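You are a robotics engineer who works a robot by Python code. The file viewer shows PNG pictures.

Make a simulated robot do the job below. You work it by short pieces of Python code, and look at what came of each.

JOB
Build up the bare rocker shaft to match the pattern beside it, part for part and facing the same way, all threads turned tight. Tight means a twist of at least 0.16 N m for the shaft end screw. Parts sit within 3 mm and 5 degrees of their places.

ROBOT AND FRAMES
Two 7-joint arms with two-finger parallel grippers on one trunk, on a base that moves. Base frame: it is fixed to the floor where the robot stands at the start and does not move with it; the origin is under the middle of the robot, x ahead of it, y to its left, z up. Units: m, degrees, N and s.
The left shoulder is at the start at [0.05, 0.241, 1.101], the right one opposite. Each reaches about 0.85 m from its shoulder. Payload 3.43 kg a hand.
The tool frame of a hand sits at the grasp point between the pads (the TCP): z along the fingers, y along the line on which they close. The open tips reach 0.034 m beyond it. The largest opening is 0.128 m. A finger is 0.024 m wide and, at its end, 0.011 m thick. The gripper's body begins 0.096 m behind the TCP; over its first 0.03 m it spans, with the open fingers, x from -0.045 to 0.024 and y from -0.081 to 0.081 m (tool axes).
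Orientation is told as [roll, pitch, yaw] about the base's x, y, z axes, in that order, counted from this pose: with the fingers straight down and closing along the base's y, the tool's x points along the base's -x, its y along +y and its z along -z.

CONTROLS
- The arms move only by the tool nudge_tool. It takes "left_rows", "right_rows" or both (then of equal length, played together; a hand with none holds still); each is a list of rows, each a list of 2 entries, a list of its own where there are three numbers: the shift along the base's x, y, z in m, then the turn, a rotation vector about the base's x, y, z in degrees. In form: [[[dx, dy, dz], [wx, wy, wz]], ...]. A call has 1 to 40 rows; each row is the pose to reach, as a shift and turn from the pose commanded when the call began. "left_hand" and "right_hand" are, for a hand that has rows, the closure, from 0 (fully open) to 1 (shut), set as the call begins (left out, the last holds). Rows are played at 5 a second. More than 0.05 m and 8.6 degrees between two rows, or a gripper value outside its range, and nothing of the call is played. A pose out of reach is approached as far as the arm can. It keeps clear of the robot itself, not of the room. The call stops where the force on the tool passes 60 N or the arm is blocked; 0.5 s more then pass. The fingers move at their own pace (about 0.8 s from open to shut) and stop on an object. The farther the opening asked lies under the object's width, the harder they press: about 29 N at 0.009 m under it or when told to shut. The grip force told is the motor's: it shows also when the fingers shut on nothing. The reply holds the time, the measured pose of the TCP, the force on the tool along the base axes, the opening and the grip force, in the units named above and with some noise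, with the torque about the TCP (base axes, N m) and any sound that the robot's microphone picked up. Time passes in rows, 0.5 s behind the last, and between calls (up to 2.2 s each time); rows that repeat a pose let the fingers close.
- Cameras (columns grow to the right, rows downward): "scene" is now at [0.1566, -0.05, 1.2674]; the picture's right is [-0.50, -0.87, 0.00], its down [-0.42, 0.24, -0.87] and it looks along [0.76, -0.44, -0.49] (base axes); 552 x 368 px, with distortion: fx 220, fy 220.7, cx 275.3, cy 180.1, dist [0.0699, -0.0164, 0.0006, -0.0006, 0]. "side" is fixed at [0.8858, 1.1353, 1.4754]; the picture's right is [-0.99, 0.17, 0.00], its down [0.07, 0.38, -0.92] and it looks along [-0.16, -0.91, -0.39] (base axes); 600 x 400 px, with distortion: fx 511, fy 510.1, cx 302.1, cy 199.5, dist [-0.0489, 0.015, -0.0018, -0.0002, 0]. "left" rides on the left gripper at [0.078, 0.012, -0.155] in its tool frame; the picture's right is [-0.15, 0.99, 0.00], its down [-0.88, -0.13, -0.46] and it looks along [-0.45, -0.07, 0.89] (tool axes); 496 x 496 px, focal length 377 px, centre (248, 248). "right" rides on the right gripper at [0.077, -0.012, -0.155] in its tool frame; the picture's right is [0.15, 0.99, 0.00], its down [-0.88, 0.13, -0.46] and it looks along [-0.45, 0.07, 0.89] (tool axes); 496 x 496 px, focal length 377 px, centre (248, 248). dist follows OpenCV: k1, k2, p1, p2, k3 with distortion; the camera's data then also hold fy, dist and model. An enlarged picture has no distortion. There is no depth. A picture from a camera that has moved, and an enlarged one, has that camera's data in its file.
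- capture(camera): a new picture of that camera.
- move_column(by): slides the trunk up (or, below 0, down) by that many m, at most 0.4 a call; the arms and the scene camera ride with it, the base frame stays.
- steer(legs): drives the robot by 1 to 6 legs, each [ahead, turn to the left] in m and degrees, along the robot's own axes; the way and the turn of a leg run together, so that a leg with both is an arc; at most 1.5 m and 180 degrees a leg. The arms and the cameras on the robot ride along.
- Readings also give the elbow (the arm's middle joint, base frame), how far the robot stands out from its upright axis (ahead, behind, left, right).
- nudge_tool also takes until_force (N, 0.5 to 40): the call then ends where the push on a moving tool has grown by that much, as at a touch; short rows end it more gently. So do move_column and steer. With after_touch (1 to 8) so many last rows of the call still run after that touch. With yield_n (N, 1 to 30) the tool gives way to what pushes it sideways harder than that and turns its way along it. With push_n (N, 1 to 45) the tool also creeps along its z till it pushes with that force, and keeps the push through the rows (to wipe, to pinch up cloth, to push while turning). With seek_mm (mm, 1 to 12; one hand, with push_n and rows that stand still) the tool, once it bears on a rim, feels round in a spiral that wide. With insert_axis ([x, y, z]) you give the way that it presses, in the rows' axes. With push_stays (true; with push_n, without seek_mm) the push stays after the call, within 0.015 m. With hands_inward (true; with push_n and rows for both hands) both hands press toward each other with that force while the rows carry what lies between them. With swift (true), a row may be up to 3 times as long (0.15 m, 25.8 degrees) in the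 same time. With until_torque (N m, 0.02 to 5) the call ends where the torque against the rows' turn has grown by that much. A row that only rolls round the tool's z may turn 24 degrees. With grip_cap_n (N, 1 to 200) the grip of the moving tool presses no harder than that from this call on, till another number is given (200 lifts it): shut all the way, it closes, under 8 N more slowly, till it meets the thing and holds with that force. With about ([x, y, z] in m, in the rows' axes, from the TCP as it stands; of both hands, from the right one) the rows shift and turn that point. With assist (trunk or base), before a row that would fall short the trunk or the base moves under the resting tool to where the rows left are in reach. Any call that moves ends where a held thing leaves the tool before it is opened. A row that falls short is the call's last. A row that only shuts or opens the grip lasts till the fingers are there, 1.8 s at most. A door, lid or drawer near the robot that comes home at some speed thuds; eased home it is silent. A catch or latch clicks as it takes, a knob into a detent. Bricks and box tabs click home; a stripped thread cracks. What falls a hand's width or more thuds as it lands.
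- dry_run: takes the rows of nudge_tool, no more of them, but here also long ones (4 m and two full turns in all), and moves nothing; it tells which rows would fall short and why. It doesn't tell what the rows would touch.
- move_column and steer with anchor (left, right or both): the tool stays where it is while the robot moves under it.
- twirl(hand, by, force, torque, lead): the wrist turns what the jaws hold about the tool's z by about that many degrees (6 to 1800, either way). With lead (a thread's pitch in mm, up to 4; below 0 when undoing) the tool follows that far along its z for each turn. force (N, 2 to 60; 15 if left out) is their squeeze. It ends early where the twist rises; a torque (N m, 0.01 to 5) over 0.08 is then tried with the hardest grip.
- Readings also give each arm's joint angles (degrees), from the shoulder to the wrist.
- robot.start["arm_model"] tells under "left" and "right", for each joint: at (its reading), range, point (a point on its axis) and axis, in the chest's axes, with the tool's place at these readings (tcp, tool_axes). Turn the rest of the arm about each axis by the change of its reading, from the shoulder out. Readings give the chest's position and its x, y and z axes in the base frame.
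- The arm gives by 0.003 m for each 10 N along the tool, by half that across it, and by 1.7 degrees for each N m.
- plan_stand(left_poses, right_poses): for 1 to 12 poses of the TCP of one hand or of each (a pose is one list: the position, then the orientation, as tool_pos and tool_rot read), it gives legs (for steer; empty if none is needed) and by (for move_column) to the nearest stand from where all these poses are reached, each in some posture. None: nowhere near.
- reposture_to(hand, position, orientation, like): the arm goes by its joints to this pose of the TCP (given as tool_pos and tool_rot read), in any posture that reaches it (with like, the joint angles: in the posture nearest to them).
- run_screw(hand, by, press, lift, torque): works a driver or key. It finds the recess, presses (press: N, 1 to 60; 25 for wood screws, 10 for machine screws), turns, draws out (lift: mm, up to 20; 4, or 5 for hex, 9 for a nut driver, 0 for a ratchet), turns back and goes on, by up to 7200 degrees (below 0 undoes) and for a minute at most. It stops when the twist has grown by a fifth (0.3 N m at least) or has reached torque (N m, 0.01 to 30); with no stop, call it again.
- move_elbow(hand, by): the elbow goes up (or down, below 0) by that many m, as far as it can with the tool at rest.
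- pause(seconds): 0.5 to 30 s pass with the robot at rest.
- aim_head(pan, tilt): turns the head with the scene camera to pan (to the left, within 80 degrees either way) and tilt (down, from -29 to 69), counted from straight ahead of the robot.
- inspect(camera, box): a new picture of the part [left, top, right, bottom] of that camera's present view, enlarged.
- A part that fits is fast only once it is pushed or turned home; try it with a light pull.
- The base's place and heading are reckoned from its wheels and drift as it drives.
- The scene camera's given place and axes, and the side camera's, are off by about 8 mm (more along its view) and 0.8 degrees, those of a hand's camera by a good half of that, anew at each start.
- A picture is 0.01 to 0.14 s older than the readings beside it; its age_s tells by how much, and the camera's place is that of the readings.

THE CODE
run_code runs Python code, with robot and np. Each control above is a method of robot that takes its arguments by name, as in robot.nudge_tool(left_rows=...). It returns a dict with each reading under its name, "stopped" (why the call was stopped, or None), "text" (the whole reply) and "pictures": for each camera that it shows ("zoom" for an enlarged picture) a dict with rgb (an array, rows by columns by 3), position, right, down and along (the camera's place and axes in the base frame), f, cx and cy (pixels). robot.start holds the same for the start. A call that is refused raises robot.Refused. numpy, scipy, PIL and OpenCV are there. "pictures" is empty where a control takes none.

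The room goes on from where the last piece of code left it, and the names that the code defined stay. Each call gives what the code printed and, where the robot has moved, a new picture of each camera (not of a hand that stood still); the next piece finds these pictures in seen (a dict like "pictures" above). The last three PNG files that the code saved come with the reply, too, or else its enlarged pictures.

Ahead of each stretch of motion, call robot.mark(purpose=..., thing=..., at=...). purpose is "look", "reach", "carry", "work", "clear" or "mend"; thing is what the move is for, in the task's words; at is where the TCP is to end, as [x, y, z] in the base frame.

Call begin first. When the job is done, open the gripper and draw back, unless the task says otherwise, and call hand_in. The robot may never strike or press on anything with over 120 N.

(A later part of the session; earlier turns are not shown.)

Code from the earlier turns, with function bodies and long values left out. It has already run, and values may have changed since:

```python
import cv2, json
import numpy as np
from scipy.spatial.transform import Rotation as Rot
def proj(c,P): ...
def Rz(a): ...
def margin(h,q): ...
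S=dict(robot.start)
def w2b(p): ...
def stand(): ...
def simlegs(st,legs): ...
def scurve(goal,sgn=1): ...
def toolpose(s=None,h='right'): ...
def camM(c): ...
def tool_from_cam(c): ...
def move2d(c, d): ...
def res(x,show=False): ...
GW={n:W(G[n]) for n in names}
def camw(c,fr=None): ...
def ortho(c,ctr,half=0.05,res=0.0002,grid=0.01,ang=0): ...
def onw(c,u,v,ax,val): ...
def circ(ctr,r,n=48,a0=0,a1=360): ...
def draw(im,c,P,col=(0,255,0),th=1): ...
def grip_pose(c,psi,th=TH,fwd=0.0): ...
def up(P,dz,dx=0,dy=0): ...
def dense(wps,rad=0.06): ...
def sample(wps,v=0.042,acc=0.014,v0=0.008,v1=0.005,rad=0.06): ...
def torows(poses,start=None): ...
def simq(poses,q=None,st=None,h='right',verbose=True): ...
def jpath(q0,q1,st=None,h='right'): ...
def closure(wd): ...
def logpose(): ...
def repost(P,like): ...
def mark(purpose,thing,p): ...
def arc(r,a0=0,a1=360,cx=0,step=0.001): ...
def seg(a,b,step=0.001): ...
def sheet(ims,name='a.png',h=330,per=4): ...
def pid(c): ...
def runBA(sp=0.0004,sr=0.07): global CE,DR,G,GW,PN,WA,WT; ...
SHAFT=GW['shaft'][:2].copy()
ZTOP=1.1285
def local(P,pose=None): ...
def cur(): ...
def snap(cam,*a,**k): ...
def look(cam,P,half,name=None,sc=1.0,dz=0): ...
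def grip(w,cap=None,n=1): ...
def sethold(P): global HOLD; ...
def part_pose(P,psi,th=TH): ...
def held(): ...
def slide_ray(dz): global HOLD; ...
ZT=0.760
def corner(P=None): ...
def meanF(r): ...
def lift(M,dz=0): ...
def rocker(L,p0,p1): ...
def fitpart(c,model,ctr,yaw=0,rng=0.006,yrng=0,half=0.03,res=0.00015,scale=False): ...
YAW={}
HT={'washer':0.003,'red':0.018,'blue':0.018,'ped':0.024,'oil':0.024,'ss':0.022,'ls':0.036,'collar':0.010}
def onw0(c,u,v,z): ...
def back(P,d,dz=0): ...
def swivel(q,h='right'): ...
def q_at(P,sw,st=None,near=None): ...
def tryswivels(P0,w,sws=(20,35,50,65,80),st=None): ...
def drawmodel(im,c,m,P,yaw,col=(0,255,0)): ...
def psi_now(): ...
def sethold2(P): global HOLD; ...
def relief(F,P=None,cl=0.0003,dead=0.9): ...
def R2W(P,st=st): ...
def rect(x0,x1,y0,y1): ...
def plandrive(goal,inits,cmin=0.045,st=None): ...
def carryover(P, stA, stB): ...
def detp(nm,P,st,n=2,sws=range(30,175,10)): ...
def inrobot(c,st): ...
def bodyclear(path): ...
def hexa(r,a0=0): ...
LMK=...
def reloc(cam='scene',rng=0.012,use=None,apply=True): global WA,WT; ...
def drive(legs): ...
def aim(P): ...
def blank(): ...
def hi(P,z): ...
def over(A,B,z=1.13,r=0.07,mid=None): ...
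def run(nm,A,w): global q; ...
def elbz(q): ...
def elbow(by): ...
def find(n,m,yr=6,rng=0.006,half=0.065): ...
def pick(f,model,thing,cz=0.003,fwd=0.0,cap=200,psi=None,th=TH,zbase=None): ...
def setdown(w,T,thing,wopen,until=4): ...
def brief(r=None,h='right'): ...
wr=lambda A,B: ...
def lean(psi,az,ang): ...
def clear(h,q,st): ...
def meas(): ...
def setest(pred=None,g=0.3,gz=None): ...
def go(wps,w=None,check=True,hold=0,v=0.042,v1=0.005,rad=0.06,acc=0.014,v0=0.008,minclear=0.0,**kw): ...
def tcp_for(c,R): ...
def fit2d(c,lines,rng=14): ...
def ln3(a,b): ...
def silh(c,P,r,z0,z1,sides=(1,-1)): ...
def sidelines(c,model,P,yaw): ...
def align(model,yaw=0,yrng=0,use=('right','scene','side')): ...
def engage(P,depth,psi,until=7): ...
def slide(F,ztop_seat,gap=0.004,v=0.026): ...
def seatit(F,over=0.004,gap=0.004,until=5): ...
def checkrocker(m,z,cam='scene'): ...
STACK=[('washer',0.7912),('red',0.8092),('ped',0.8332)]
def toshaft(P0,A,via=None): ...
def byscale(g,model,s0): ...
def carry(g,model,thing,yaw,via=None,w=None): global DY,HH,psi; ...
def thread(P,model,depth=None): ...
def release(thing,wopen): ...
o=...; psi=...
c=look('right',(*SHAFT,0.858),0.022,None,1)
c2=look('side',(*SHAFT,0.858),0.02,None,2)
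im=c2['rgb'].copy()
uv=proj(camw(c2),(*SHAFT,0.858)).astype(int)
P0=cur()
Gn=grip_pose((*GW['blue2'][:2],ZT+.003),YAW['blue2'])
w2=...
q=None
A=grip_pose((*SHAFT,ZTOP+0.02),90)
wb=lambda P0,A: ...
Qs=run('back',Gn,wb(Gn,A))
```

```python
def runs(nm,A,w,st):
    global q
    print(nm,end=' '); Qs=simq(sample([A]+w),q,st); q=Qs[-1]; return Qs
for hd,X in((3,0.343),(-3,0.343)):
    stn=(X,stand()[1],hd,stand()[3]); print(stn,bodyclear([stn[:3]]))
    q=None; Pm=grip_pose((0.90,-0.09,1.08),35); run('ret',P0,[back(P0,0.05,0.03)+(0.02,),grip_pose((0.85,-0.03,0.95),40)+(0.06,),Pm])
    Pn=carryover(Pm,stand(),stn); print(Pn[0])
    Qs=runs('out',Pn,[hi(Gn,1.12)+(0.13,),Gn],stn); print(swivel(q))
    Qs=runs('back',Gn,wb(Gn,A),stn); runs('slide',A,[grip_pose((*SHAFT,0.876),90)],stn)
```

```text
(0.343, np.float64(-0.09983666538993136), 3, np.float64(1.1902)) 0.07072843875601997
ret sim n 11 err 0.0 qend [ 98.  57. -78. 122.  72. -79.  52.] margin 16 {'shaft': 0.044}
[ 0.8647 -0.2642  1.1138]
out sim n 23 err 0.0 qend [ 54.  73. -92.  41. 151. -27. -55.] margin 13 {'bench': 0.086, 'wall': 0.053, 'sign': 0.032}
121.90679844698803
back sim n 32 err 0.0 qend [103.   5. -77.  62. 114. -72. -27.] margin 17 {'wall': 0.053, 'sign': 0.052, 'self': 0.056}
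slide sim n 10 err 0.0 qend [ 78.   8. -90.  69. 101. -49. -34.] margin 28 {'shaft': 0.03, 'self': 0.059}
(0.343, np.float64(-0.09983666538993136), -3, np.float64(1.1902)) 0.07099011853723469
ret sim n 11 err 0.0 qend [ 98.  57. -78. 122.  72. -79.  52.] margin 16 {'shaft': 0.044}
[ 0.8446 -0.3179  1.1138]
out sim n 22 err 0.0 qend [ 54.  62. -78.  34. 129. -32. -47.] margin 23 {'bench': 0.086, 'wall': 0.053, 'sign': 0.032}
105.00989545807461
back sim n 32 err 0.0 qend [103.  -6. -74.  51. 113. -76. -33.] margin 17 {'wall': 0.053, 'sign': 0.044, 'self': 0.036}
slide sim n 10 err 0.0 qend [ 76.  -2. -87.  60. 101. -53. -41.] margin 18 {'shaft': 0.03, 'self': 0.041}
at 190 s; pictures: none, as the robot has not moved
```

```python
P0=release('short spacer',0.035)
mark('reach','blue rocker behind the sign',Gn[0])
r=go([back(P0,0.05,0.03)+(0.02,),grip_pose((0.85,-0.03,0.95),40)+(0.06,),grip_pose((0.90,-0.09,1.08),30)],v1=0.012,minclear=0.03)
g=checkrocker('blue',0.8512)
drive([[0,-17]]); reloc()
q=None; Qs=run('out',cur(),[hi(Gn,1.13)+(0.13,),Gn]); 
for qq in Qs[::3]: print(round(clear('right',qq,stand())['sign'],3),end=' ')
sheet([g['im']],h=200)
```

```text
t 191.2 F [ 0.1 -0.1 -0.1] M [ 0.02  0.02 -0.02] w 0.0349 0.0 q [ 74  26 -94 106  35 -68  73] Z 1.1902
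sim n 10 err 0.0 qend [ 98.  54. -78. 122.  70. -82.  59.] margin 16 {'shaft': 0.044}
 t 193.7 F [0.1 1.3 0.2] M [-0.02  0.    0.  ] w 0.0349 0.0 q [ 96  55 -76 122  69 -83  59] Z 1.1905
  off mm [-0.2 -0.5 -1. ] deg [-0.1  0.1  0. ]
  stack blue 0.851 d [-0.1  0.3] yaw 89.2 0.79
 t 195.4 F [0.3 0.  0.4] M [-0.    0.03  0.  ] w 0.0349 0.1 q [ 96  55 -76 123  69 -83  59] Z 1.1905
 stand [ 0.343 -0.1    3.562  1.19 ]
reloc turn -0.29 shift at shaft mm [ 0.8 -2.6] {'shaft': 0.8, 'sFL': 0.4, 'sFR': 0.4, 'sBL': 10.7, 'sBR': 0.1, 'pFR': 0.8, 'pBR': 0.3, 'gear': 0.5, 'lspacer': 0.5, 'spacer1': 0.6, 'collar': 0.3, 'w2': 0.3, 'pedoil': 0.4}
 stand [ 0.343 -0.1    3.269  1.19 ]
out sim n 23 err 0.0 qend [ 53.  73. -91.  41. 150. -27. -55.] margin 14 {'bench': 0.086, 'wall': 0.053, 'sign': 0.037}
0.124 0.133 0.048 0.069 0.164 0.147 0.091 0.048
at 195 s; pictures: scene, right, left, side, a.png
```

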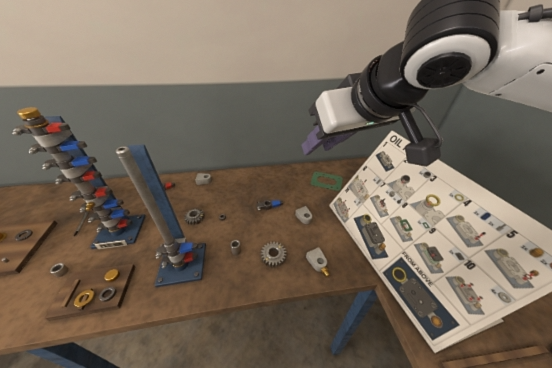

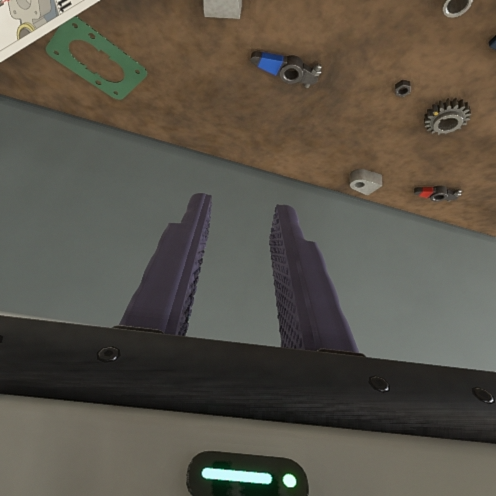

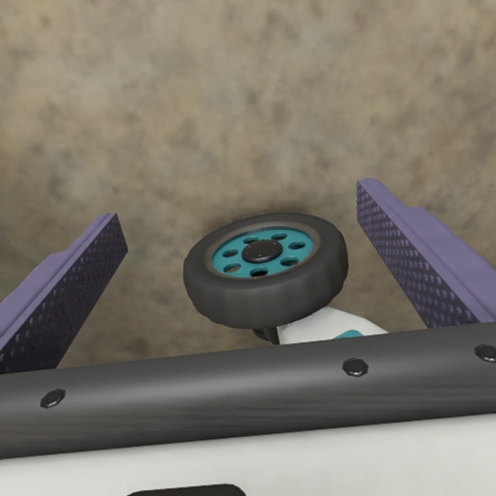

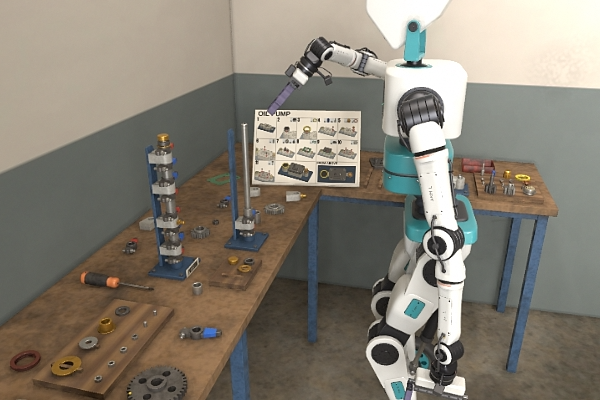

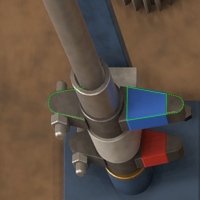

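```python
r=go([hi(Gn,1.14)+(0.13,),up(Gn,0.05)],w=0.046,v=0.038,minclear=0.03)
print({k:round(float(v),3) for k,v in clear('right',np.array(S['right_joint angles']),stand()).items()})
f=find('blue2','blue',5); c=snap('scene',[370,100,552,260]); sheet([f['im'],c['rgb']],h=330)
```

```text
sim n 24 err 0.0 qend [ 63.  80. -94.  50. 136. -29. -42.] margin 21 {'wall': 0.053, 'sign': 0.042}
 t 200.6 F [-0.3 -0.5 -0.3] M [0.01 0.01 0.02] w 0.0458 0.0 q [ 59  80 -89  50 135 -29 -42] Z 1.1905
  off mm [ 0.4  0.4 -0.6] deg [ 0.1 -0.   0. ]
{'bench': 0.136, 'wall': 0.051, 'sign': 0.071, 'shaft': 0.543, 'pattern': 0.737, 'pump': 0.279, 'self': 0.189}
blue2 [ 0.8774 -0.8146  0.778 ] d [ 1.7 -0.6] yaw -9.2 score 0.74
at 201 s; pictures: scene, right, side, a.png
```

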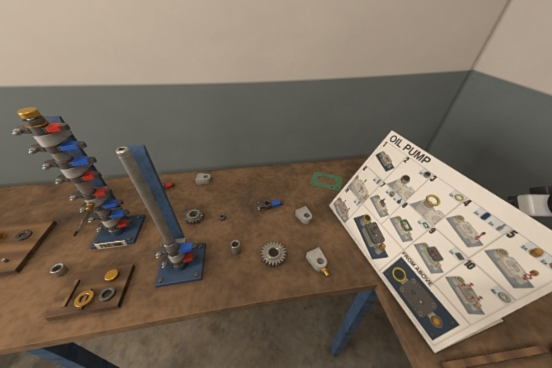

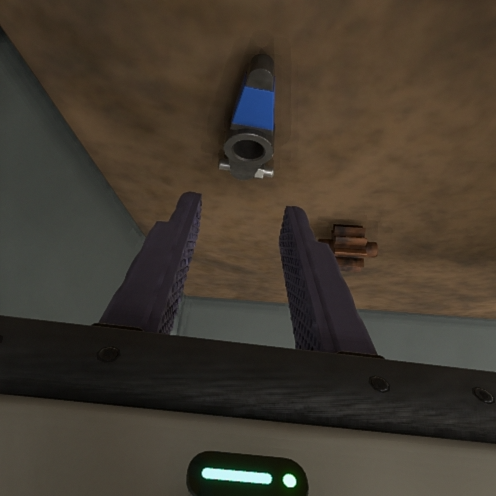

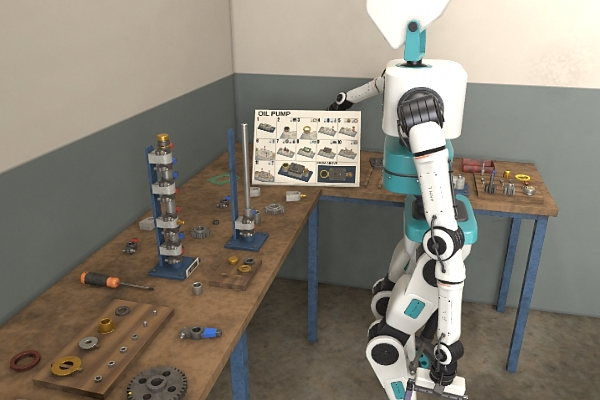

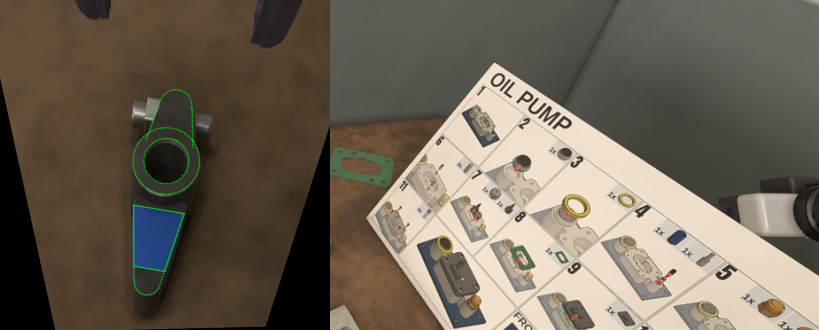

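```python
g=pick(f,'blue','blue rocker behind the sign')
if g and abs(S['right_grip_width']-0.0296)<0.002:
    carry(g,'blue','blue rocker',90,w=lambda P0,A:[hi(P0,1.14)+(0.13,),grip_pose((0.93,-0.42,1.16),35)+(0.12,),up(A,0.04,0.01,-0.09)+(0.06,),up(A,0.02)+(0.015,),A]); o=align('blue',90,3)
```

```text
sim n 4 err 0.0 qend [ 50.  73. -85.  40. 146. -28. -53.] margin 18 {'bench': 0.086, 'wall': 0.052, 'sign': 0.041}
 t 202.0 F [ 0.8 -0.   0.3] M [0.04 0.02 0.  ] w 0.0458 0.0 q [ 49  73 -84  40 146 -28 -53] Z 1.1905
  off mm [-0.2 -0.2 -0.4] deg [-0.1 -0.  -0. ]
 t 203.0 F [-0.3  0.2  0.1] M [0.05 0.   0.01] w 0.0296 28.9 q [ 49  73 -84  40 145 -28 -53] Z 1.1905
held at [-0.3 -0.1 15.6] yaw -9.3 psi -9.2 score 0.72
sim n 32 err 0.0 qend [100.   4. -71.  62. 108. -76. -26.] margin 22 {'wall': 0.052, 'sign': 0.049, 'self': 0.057}
 t 209.9 F [-0.8 -0.6 -2. ] M [ 0.    0.02 -0.04] w 0.0296 28.8 q [ 98   4 -69  63 105 -77 -25] Z 1.1905
  off mm [-0.3  0.  -0.2] deg [-0.   0.1 -0.1]
  right part d [0.4 0. ] shaft d [ 1.9 -4.6] yaw 88.9 sc 0.86 0.53
  scene part d [-3.4  0.1] shaft d [-0.  -0.3] yaw 89.4 sc 0.49 0.94
 side px [-7.5  9.6] sc 0.48 0.63
 tri - model mm [ 0.6  2.8 -1.7] res [0.0004, 0.0003, 0.0003] part-shaft [0.3 2.9]
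at 210 s; pictures: scene, right, side, a.png
```

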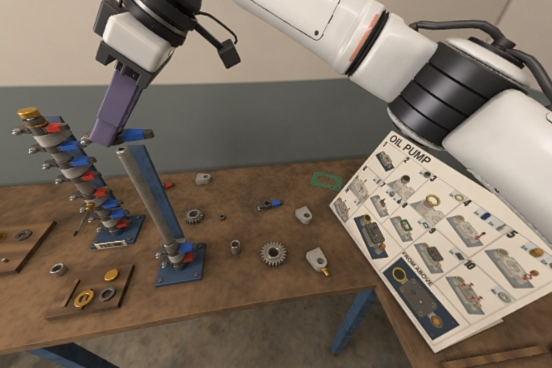

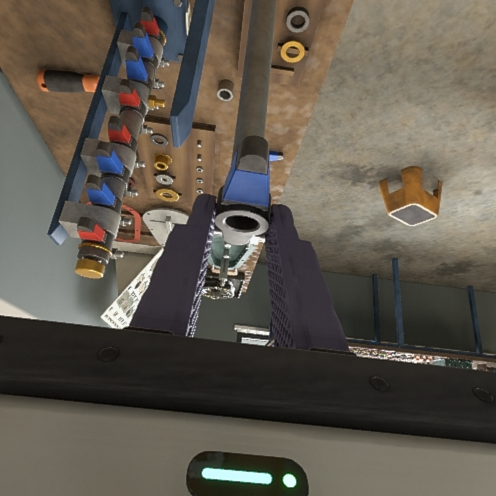

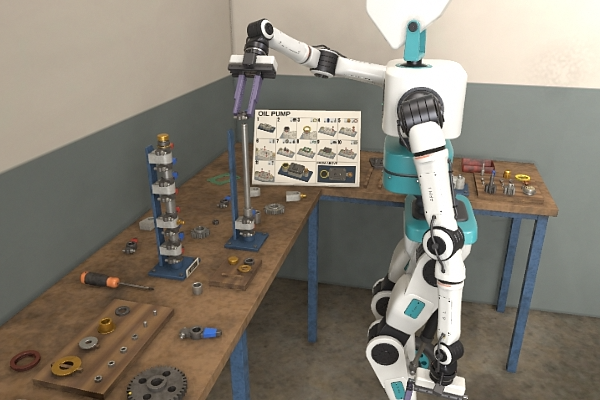

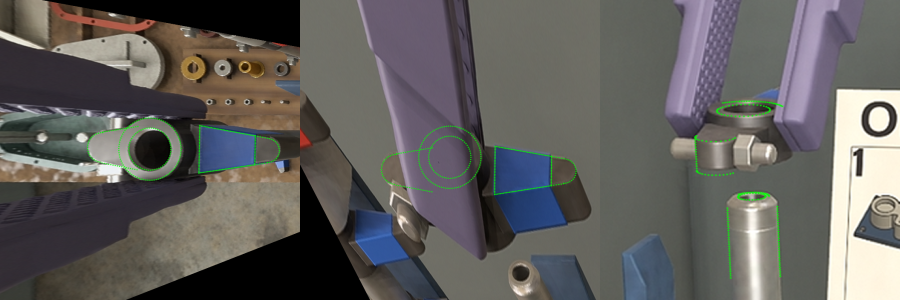

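```python
psi+=0.8
r=thread(o['P']-[0.0,0.0011,-0.0006],'blue')
sheet([cv2.flip(look('right',held(),0.05)['rgb'],-1),look('side',held(),0.03)['rgb']],h=260)
```

```text
sim n 8 err 0.0 qend [ 95.   5. -70.  66. 104. -74. -26.] margin 27 {'self': 0.059}
 t 212.0 F [ 1.   2.9 -2. ] M [ 0.03 -0.03 -0.04] w 0.0296 29.2 q [ 95   5 -70  66 103 -75 -26] Z 1.1904
  off mm [0.3 0.1 0.2] deg [-0.  0. -0.]
  meanF [ 1.1  2.5 -2.7] part [0.8546 0.0801 1.1267]
sim n 13 err 0.0 qend [ 72.   8. -80.  69.  92. -56. -34.] margin 29 {'shaft': 0.03, 'self': 0.062}
 t 215.2 F [ 1.5  3.8 -1.6] M [ 0.07 -0.    0.  ] w 0.0296 29.1 q [ 70   8 -77  70  89 -58 -34] Z 1.1905
  off mm [0.2 0.1 0.8] deg [-0.   0.  -0.1]
  meanF [ 1.4  2.5 -2.1] part [0.855  0.0808 0.896 ]
stopped: stopped in row 5 (right hand): the force on the tool changed by as much as was asked; the commanded pose now l []
 t 216.9 F [-0.5  0.2  1.4] M [ 0.03 -0.02  0.02] w 0.0296 29.2 q [ 70   8 -77  69  89 -58 -34] Z 1.1905
  off mm [-0.  -0.2  4.3] deg [-0.  0. -0.]
  part [0.8552 0.0811 0.8915]
  expected 0.8912
at 217 s; pictures: scene, right, side, a.png
```

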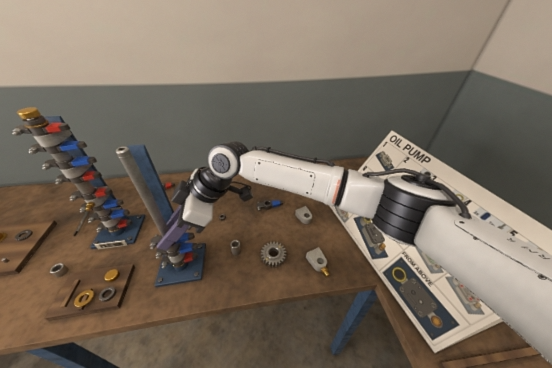

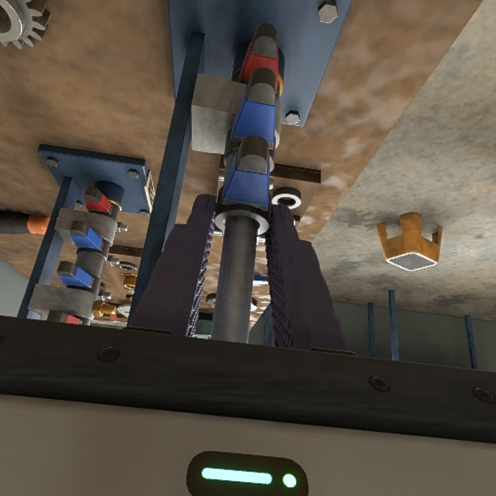

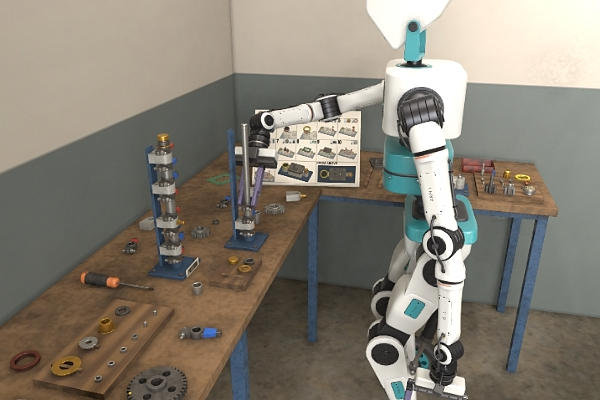

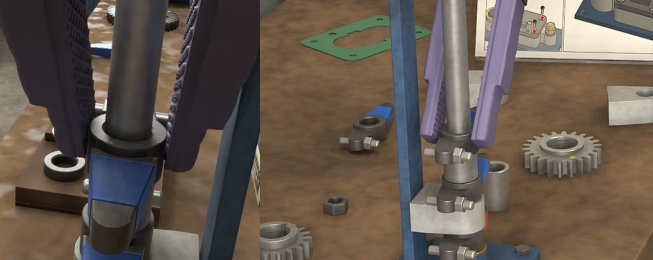

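```python
P0=cur(); GW['pedoil']=np.array([0.8004,-0.2853,0.784]); YAW['pedoil']=17
Gn=grip_pose((*GW['pedoil'][:2],ZT+.003),17,40,-0.002)
w=[back(P0,0.045,0.03)+(0.02,),grip_pose((0.86,-0.10,0.89),65)+(0.06,),up(Gn,0.055,0.02,0.02)+(0.02,),up(Gn,0.045)]
q=None; Qs=run('to oil',P0,w+[Gn]); print(np.round(Qs[::4]),swivel(q))
if min(margin('right',a) for a in Qs)>6 and min(clear('right',a,stand())['sign'] for a in Qs)>0.03:
    P0=release('blue rocker',0.0365); mark('reach','pedestal with the oil fitting',Gn[0])
    r=go(w,w=None,v=0.036,minclear=0.02)
    f=find('pedoil','ped',4); g=checkrocker('blue',STACK[-1][1]); sheet([f['im'],g['im']],h=260)
```

```text
to oil sim n 16 err 0.0 qend [ 38.  62. -78. 125.  12. -55.  69.] margin 14 {'bench': 0.098, 'sign': 0.007, 'shaft': 0.042, 'self': 0.064}
[[ 70.   9. -76.  71.  90. -59. -34.]
 [ 68.  36. -77. 100.  77. -53.  -7.]
 [ 58.  53. -77. 121.  45. -54.  35.]
 [ 43.  63. -76. 130.  20. -60.  66.]] 86.20485529884546
at 217 s; pictures: none, as the robot has not moved
```

```python
for sw in(30,45,60,75,90,105,120):
    qq=q_at(Gn,sw); 
    if qq is not None: print(sw,qq.round(0),{k:round(float(v),3) for k,v in clear('right',qq,stand()).items() if v<0.08})
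print(swivel(S['right_joint angles']))
for sw in(35,50,95,110):
    q=q_at(P0,sw); print(sw,round(elbz(q)-elbz(S['right_joint angles']),3),end=''); Qs=run(' to oil',P0,w+[Gn])
    A=grip_pose((*SHAFT,ZTOP+0.05),0); stn=stand()[:2]+(21,stand()[3]); AC=carryover(A,stn,stand())
    Qs=run('    lift',Gn,[up(Gn,0.12,0.08,0.05)+(0.06,),up(AC,-0.05,0.02,-0.06)+(0.06,),AC]); runs('    slide',A,[grip_pose((*SHAFT,0.894),0)],stn)
```

```text
30 [-11.  25. -13. 125.  15. -67.  12.] {'pump': 0.03}
45 [ -6.  38. -23. 125.  15. -64.  27.] {'pump': 0.061}
60 [  3.  49. -36. 125.  15. -60.  41.] {'sign': 0.073}
75 [ 19.  58. -57. 125.  13. -57.  57.] {'sign': 0.054}
90 [ 45.  63. -87. 125.  11. -54.  73.] {'sign': 0.029}
105 [  72.   60. -117.  125.    7.  -52.   89.] {'sign': 0.041}
120 [  90.   52. -140.  125.    3.  -51.  107.] {}
70.31081890217075
35 -0.073 to oil sim n 16 err 0.0 qend [ -5.  39. -24. 125.  15. -64.  27.] margin 14 {'bench': 0.098, 'sign': 0.026, 'shaft': 0.042, 'pump': 0.06, 'self': 0.03}
    lift sim n 15 err 0.0 qend [ 107.    2.  -73.   82.   62. -115.   89.] margin 0 {'sign': 0.037, 'pump': 0.057, 'self': 0.05}
    slide sim n 10 err 0.0 qend [ 80.   6. -94.  93.  42. -98. 107.] margin 1 {'shaft': 0.036, 'self': 0.053}
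50 -0.046 to oil sim n 16 err 0.0 qend [ 10.  54. -46. 125.  14. -59.  49.] margin 14 {'bench': 0.098, 'sign': 0.004, 'shaft': 0.042, 'self': 0.048}
    lift sim n 15 err 0.0 qend [ 107.    2.  -73.   82.   62. -115.   89.] margin 0 {'sign': 0.007, 'self': 0.05}
    slide sim n 10 err 0.0 qend [ 80.   6. -94.  93.  42. -98. 107.] margin 1 {'shaft': 0.036, 'self': 0.053}
95 0.065 to oil sim n 16 err 0.0 qend [  69.   60. -114.  125.    8.  -52.   87.] margin 14 {'bench': 0.098, 'sign': 0.037, 'shaft': 0.042, 'self': 0.071}
    lift sim n 15 err 0.0 qend [ 117.    4.  -85.   82.   75. -105.   93.] margin 10 {'sign': 0.04, 'self': 0.047}
    slide sim n 10 err 0.0 qend [  91.    4. -106.   93.   53.  -89.  115.] margin 10 {'shaft': 0.036, 'self': 0.049}
110 0.104 to oil sim n 16 err 0.0 qend [  75.   59. -122.  125.    7.  -52.   92.] margin 0 {'bench': 0.098, 'sign': 0.046, 'shaft': 0.042, 'self': 0.068}
    lift sim n 15 err 0.0 qend [ 122.    4.  -91.   82.   81. -101.   94.] margin 14 {'sign': 0.051, 'self': 0.045}
    slide sim n 10 err 0.0 qend [  97.    2. -112.   93.   59.  -85.  118.] margin 15 {'shaft': 0.036, 'self': 0.046}
at 217 s; pictures: none, as the robot has not moved
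```

```python
P0=release('blue rocker',0.0365)
r=go([back(P0,0.05,0.033)],v=0.025,v1=0.01,minclear=0.02)
mark('reach','pedestal with the oil fitting',Gn[0]); elbow(0.08)
r=go(w[1:],w=0.054,v=0.036,minclear=0.03)
f=find('pedoil','ped',4); g=checkrocker('blue',STACK[-1][1]); sheet([f['im'],g['im']],h=260)
```

```text
t 217.7 F [ 0.1 -0.4 -0.4] M [0.05 0.01 0.04] w 0.0364 0.0 q [ 70   8 -77  69  89 -58 -34] Z 1.1905
sim n 4 err 0.0 qend [ 72.  16. -75.  78.  92. -61. -33.] margin 32 {'shaft': 0.039, 'self': 0.063}
 t 218.8 F [ 0.3 -0.5  0.3] M [-0.01 -0.04  0.03] w 0.0364 0.0 q [ 71  16 -74  78  91 -62 -33] Z 1.1905
  off mm [ 0.  -0.   0.4] deg [ 0.  0. -0.]
 t 219.9 F [-0.3  0.2  0.1] M [ 0.01 -0.01  0.05] w 0.0364 0.1 q [ 88  17 -99  78 113 -46 -37] Z 1.1901
  swivel 96
sim n 15 err 0.0 qend [  76.   64. -114.  131.   16.  -55.   83.] margin 13 {'sign': 0.056, 'shaft': 0.094, 'self': 0.091}
 t 223.2 F [ 0.4 -0.  -0.7] M [-0.02  0.   -0.02] w 0.0544 0.2 q [  74   64 -112  132   16  -56   82] Z 1.1902
  off mm [-0.9  0.5  0.5] deg [-0.1 -0.1  0.1]
pedoil [ 0.8017 -0.286   0.784 ] d [ 1.3 -0.7] yaw 17.8 score 0.89
  stack blue 0.891 d [0.3 0.4] yaw 89.6 0.78
at 223 s; pictures: scene, right, side, a.png
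```

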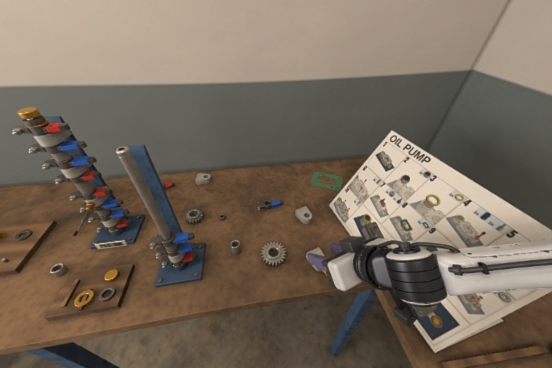

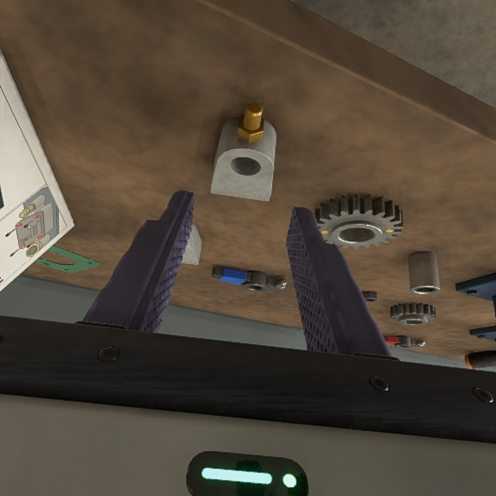

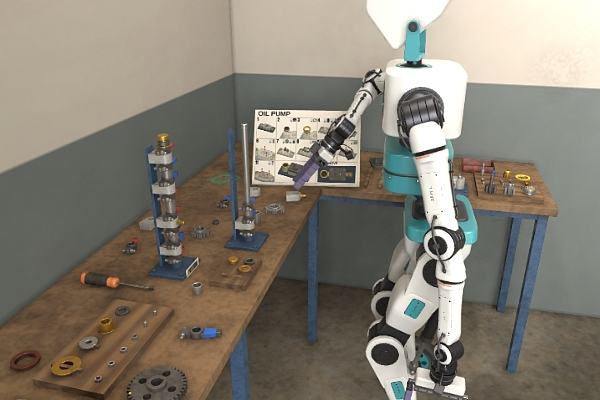

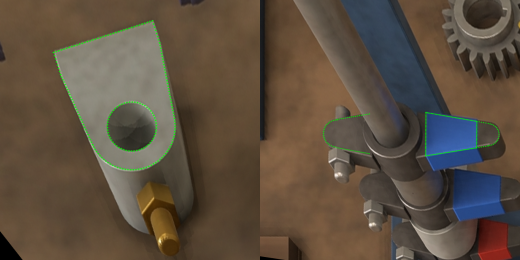

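```python
LMK.pop('pedoil')
g=pick(f,'ped','pedestal with the oil fitting',fwd=-0.001)
if g and abs(S['right_grip_width']-0.037)<0.002:
    HH=0.024; DY=g['dy']; psi=-DY
    A=part_pose((*SHAFT,ZTOP+HH+0.04),psi); stn=stand()[:2]+(stand()[2]+17,stand()[3]); AC=carryover(A,stn,stand()); P0=cur()
    mark('carry','pedestal with the oil fitting onto the rocker shaft',part_pose((*SHAFT,STACK[-1][1]+HH),psi)[0])
    r=go([up(P0,0.04)+(0.02,),up(P0,0.15,0.09,0.06)+(0.07,),up(AC,-0.08,0.0,-0.04)+(0.06,),AC],minclear=0.03)
    drive([[0,17]]); reloc(); print(held()); o=align('ped',psi_now()+DY,3)
```

```text
sim n 4 err 0.0 qend [  68.   61. -113.  125.    9.  -51.   85.] margin 15 {'bench': 0.098, 'sign': 0.036}
 t 224.3 F [ 0.6 -0.2  0.3] M [ 0.02 -0.   -0.01] w 0.0544 0.1 q [  68   61 -114  124    8  -51   86] Z 1.1905
  off mm [ 0.6 -0.6  0. ] deg [-0.1 -0.1  0. ]
 t 225.3 F [ 0.4  0.2 -0.6] M [-0.05 -0.01 -0.01] w 0.0365 29.3 q [  68   61 -114  125    8  -51   86] Z 1.1905
held at [-2.2  0.6 20.8] yaw 15.7 psi 17.8 score 0.97
sim n 15 err 0.0 qend [ 115.    5.  -84.   83.   74. -104.   91.] margin 11 {'sign': 0.044, 'self': 0.049}
 t 228.7 F [ 0.3 -0.1 -1.2] M [-0.    0.05 -0.02] w 0.0365 28.9 q [ 117    5  -87   84   76 -102   92] Z 1.1905
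  off mm [-0.7  0.7 -0.9] deg [0.1 0.  0.2]
 t 230.4 F [ 0.3  0.6 -0.4] M [0.   0.04 0.01] w 0.0365 28.9 q [ 117    5  -87   84   76 -102   92] Z 1.1905
 stand [ 0.343 -0.099 20.269  1.19 ]
reloc turn 0.34 shift at shaft mm [-1.  3.] {'shaft': 0.6, 'sFL': 0.5, 'sFR': 0.3, 'sBL': 12.4, 'sBR': 2.9, 'pFR': 0.7, 'pBR': 0.3, 'gear': 0.4, 'lspacer': 0.6, 'spacer1': 0.3, 'collar': 0.2, 'w2': 0.4}
 stand [ 0.343 -0.099 20.61   1.19 ]
[0.8526 0.0812 1.1909]
  right part d [0.  0.5] shaft d [1.1 0.4] yaw 0.4 sc 0.91 0.98
  scene part d [-2.5 -1.3] shaft d [-0.1 -0.3] yaw -0.1 sc 0.69 0.92
 side px [-8.9  7.2] sc 0.86 0.64
 tri - model mm [ 2.   0.6 -1.7] res [0.0002, 0.0002, 0.0001] part-shaft [0.3 1.8]
at 230 s; pictures: scene, right, left, side, a.png
```

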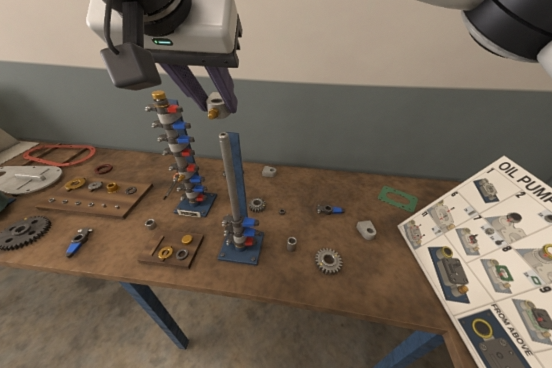

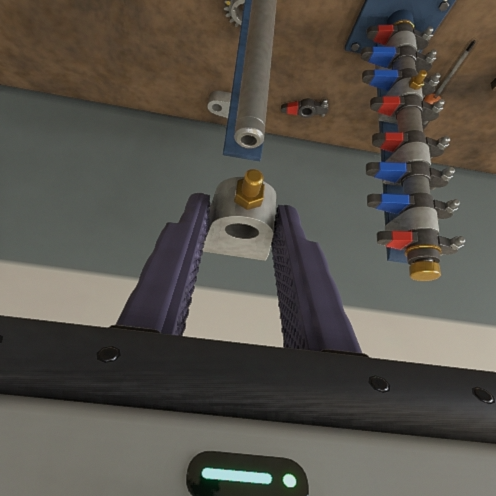

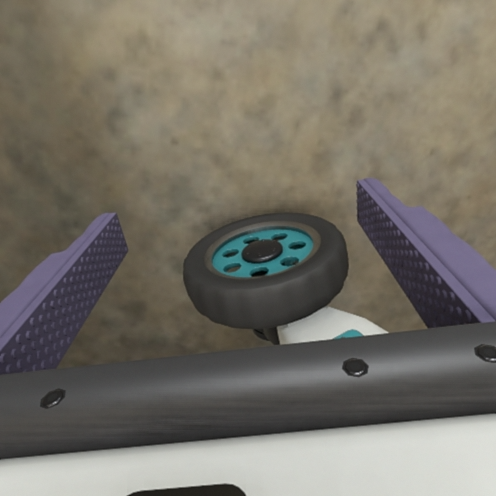

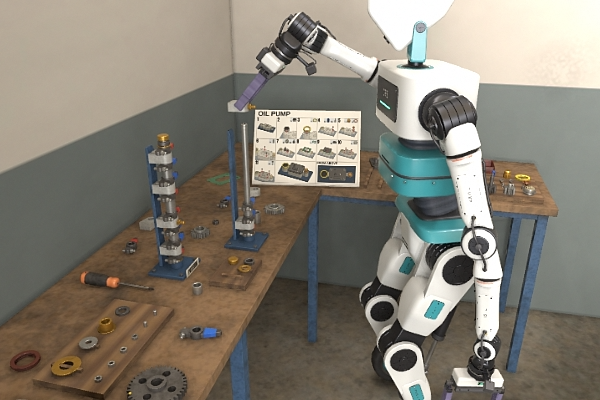

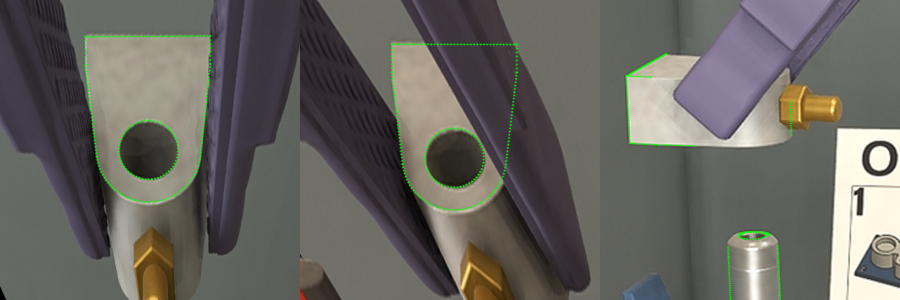

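```python
psi=psi_now()-0.2; HT['ped']=0.024
r=thread(o['P']+[0.0002,0.0006,0],'oil')
sheet([cv2.flip(look('right',held(),0.05)['rgb'],-1),look('side',held(),0.03)['rgb']],h=260)
```

```text
sim n 15 err 0.0 qend [111.   7. -92.  92.  72. -99. 100.] margin 13 {'shaft': 0.099, 'self': 0.05}
stopped: stopped in row 13 (right hand): the force on the tool changed by as much as was asked; the commanded pose now  []
 t 233.4 F [ 1.8  1.  -0.3] M [ 0.02 -0.03  0.  ] w 0.0365 28.6 q [ 112    7  -89   90   72 -100   98] Z 1.1904
  off mm [ 1.1 -0.1 24.4] deg [ 0.2 -0.1  0. ]
  meanF [ 1.8  1.  -0.3] part [0.8554 0.08   1.1389]
stopped: stopped in row 4 (right hand): the force on the tool changed by as much as was asked; the commanded pose now l []
 t 234.7 F [ 1.2  0.7 -0.9] M [ 0.02 -0.05  0.05] w 0.0367 29.7 q [ 112    7  -89   90   72 -100   98] Z 1.1903
  off mm [ 0.8  0.1 23.2] deg [ 0.1 -0.2 -0.1]
STOPPED AGAIN
at 235 s; pictures: scene, right, side, a.png
```

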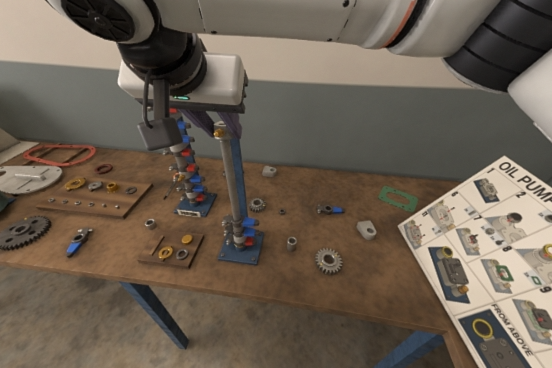

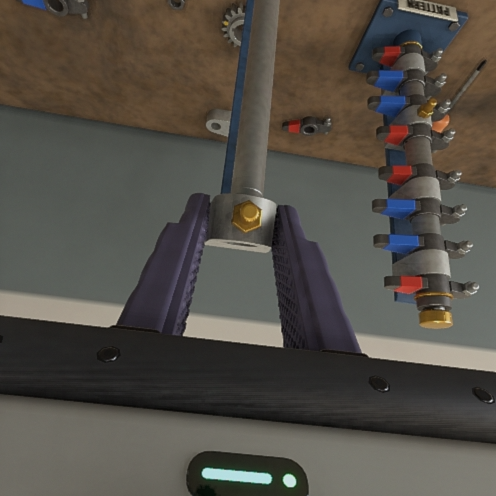

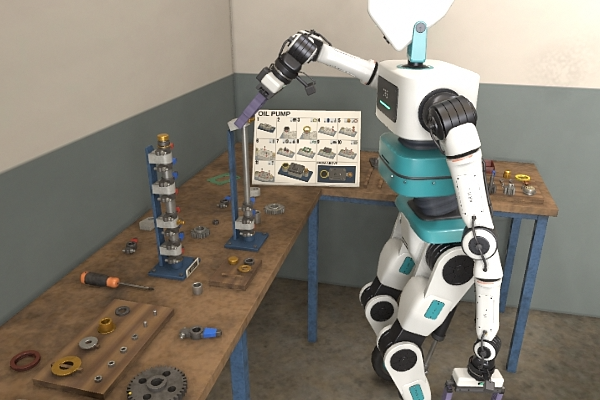

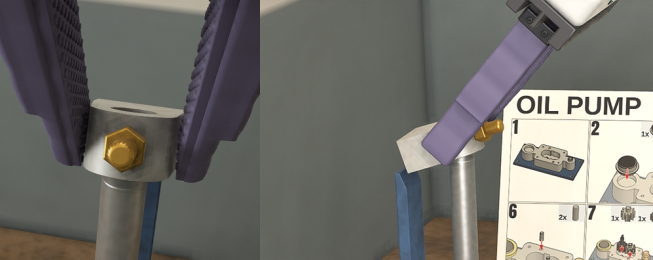

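```python
c=look('side',held(),0.02,None,2); uv=proj(camw(c),held()).astype(int); im=c['rgb'].copy()
def pedlines(P,yaw,pitch):
    Rr=Rz(yaw)@Rot.from_euler('y',pitch,degrees=True).as_matrix(); T=lambda X: np.array(X)@Rr.T+P
    return [T(ln3((.036,.02,0),(.036,.02,-.0235))),T(ln3((.036,.02,0),(.036,-.02,0))),T(ln3((.036,.02,-.0235),(.027,.02,-.0235))),T(ln3((.027,.02,-.0235),(.015,.0185,-.0235))),T(ln3((.036,.02,0),(.027,.02,0))),T(ln3((.036,-.02,0),(.027,-.02,0))),T(circ((0,0,-.0235),.0165,20,110,170))]
res_=[(fit2d(c,pedlines(held(),0,pt),30)[:2],pt) for pt in range(12,30,3)]
for (d,s_),pt in res_: print(pt,d.round(1),round(s_,2))
(d,s_),pt=max(res_,key=lambda a:a[0][1])
for L in pedlines(held(),0,pt):
    for u in proj(camw(c),L)+d: cv2.circle(im,(int(u[0]*16),int(u[1]*16)),10,(0,255,0),-1,cv2.LINE_AA,4)
sheet([im[uv[1]-150:uv[1]+200,uv[0]-220:uv[0]+200],cv2.flip(look('right',held()-[0,0,0.01],0.03)['rgb'],-1)],h=520)
```

```text
12 [-13.1 -17.1] 0.71
15 [-17.2 -22.5] 0.79
18 [-21.9 -28.4] 0.93
21 [-26.6 -34.5] 0.7
24 [-24.7 -20.9] 0.3
27 [-24.7 -17.1] 0.25
at 235 s; pictures: a.png
```

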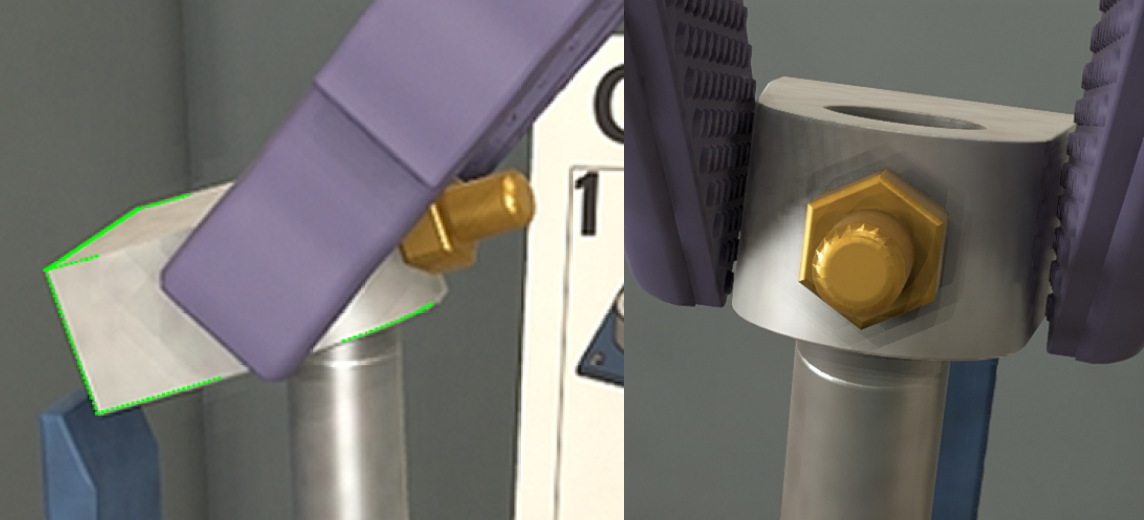

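```python
mark('mend','pedestal with the oil fitting',up(cur(),0.022)[0])
r=go([up(cur(),0.022,0.0005,0)],v=0.005,v0=0.002,v1=0.003,acc=0.003,until_force=12,check=False,hold=1); print(meanF(r))
def pedfit(P,pts,rng=32):
    c=look('side',P,0.02,None,2); uv=proj(camw(c),P).astype(int); im=c['rgb'].copy()
    res_=[(fit2d(c,pedlines(P,0,pt),rng)[:2],pt) for pt in pts]; (d,s_),pt=max(res_,key=lambda a:a[0][1]); print([(p_,round(a[1],2)) for a,p_ in res_],d.round(1))
    for L in pedlines(P,0,pt):
        for u in proj(camw(c),L)+d: cv2.circle(im,(int(u[0]*16),int(u[1]*16)),10,(0,255,0),-1,cv2.LINE_AA,4)
    sheet([im[uv[1]-150:uv[1]+220,uv[0]-220:uv[0]+200],cv2.flip(look('right',P-[0,0,0.01],0.035)['rgb'],-1)],h=400)
    return pt,onw(c,*(proj(camw(c),P)+d),1,P[1])
pt,Pq=pedfit(held()+[0.003,0,0.004],range(8,22,1),22); print(pt,Pq)
```

```text
t 236.1 F [ 0.4  0.6 -1. ] M [ 0.03  0.02 -0.01] w 0.0367 29.7 q [ 114    6  -87   88   74 -102   95] Z 1.1905
  off mm [-0.6 -0.2  0. ] deg [-0.2  0.1 -0. ]
[ 0.3959  0.6027 -1.    ]
[(8, np.float64(0.87)), (9, np.float64(0.92)), (10, np.float64(0.8)), (11, np.float64(0.72)), (12, np.float64(0.69)), (13, np.float64(0.66)), (14, np.float64(0.62)), (15, np.float64(0.6)), (16, np.float64(0.58)), (17, np.float64(0.57)), (18, np.float64(0.56)), (19, np.float64(0.54)), (20, np.float64(0.52)), (21, np.float64(0.51))] [9.2 0.6]
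9 [0.8568 0.0798 1.1637]
at 236 s; pictures: scene, right, side, a.png
```

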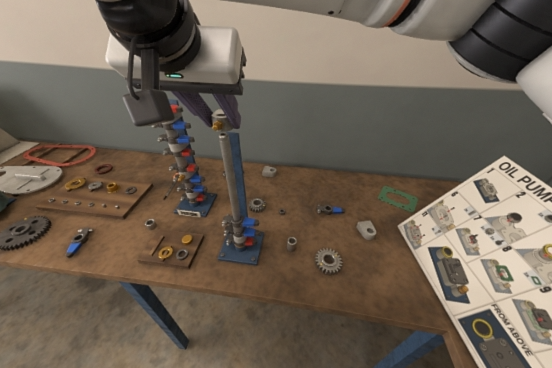

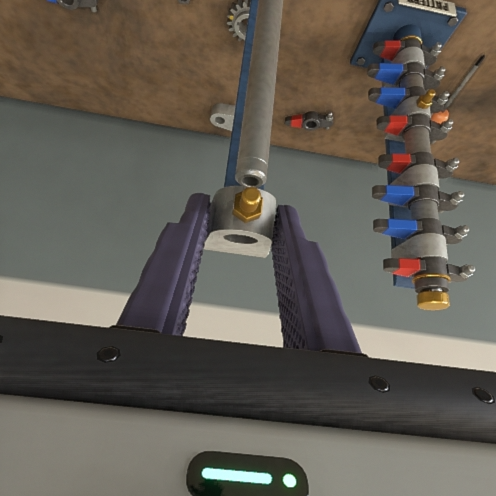

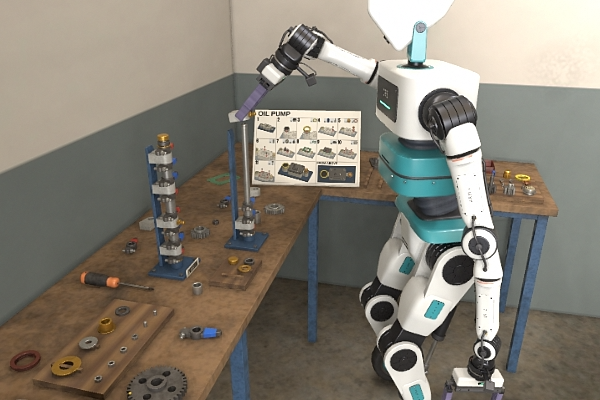

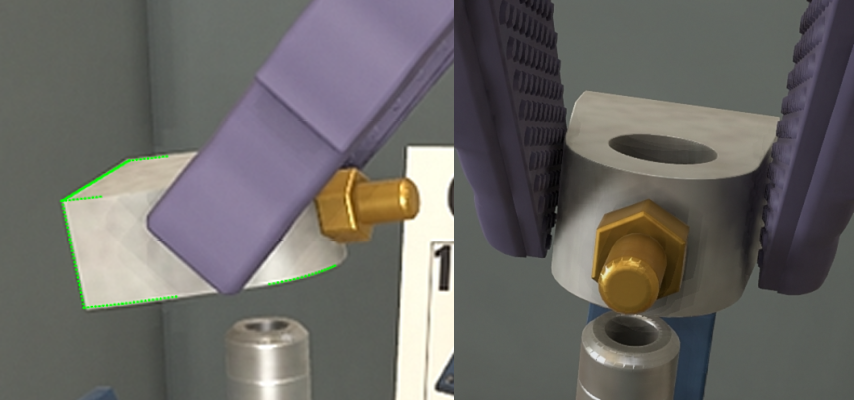

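```python
sethold2(Pq); THP=40+8.8
A=part_pose((*SHAFT,ZTOP+0.024+0.006),psi,THP)
mark('mend','pedestal with the oil fitting',A[0])
r=go([A],v=0.008,v1=0.003,minclear=0.02)
pt,Pq=pedfit(held(),np.arange(-2,2.1,0.5),10); print(pt,Pq)
o=align('ped',0,3)
# reference: the seated first pedestal, same side-camera measure
c=look('side',(*SHAFT,0.825),0.03,None,2); Pp=np.r_[SHAFT,0.8332]
dw,s1,_=fit2d(c,pedlines(Pp,0,0),8); ds,s2,_=fit2d(c,silh(c,Pp,.009,0.893,0.92),6); dp,s3,_=fit2d(c,[ln3((SHAFT[0]+.037,SHAFT[1]+.014,0.79),(SHAFT[0]+.037,SHAFT[1]+.014,0.86))],6); print(dw,s1,ds,s2,dp,s3)
```

```text
sim n 7 err 0.0 qend [ 114.    6.  -91.   95.   67. -102.  102.] margin 13 {'self': 0.052}
 t 238.0 F [ 0.8 -0.5 -1.4] M [ 0.01 -0.01  0.02] w 0.0367 29.2 q [ 114    5  -91   94   67 -103  102] Z 1.1905
  off mm [-0.5  0.2 -0.4] deg [-0.1  0.1 -0. ]
[(np.float64(-2.0), np.float64(0.81)), (np.float64(-1.5), np.float64(0.83)), (np.float64(-1.0), np.float64(0.84)), (np.float64(-0.5), np.float64(0.89)), (np.float64(0.0), np.float64(0.93)), (np.float64(0.5), np.float64(0.93)), (np.float64(1.0), np.float64(0.9)), (np.float64(1.5), np.float64(0.83)), (np.float64(2.0), np.float64(0.79))] [-2.   1.1]
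0.5 [0.8542 0.0802 1.1578]
  right part d [ 2.8 -0.5] shaft d [-5.3 -4.9] yaw 0.8 sc 0.86 0.61
  scene part d [ 0.7 -0. ] shaft d [-5.4  2. ] yaw 1.7 sc 0.56 0.54
 side px [-0.3 -0.9] sc 0.85 0.53
 tri - model mm [ 0.2 -0.5  0.4] res [0.0004, 0.0002, 0.0003] part-shaft [-0.3 -0.3]
[-0.2113 -1.5077] 0.9296043821222234 [-0.975  4.465] 0.6436121348866148 [-2.9505 -2.3395] 0.6971207128597762
at 238 s; pictures: scene, right, side, a.png
```

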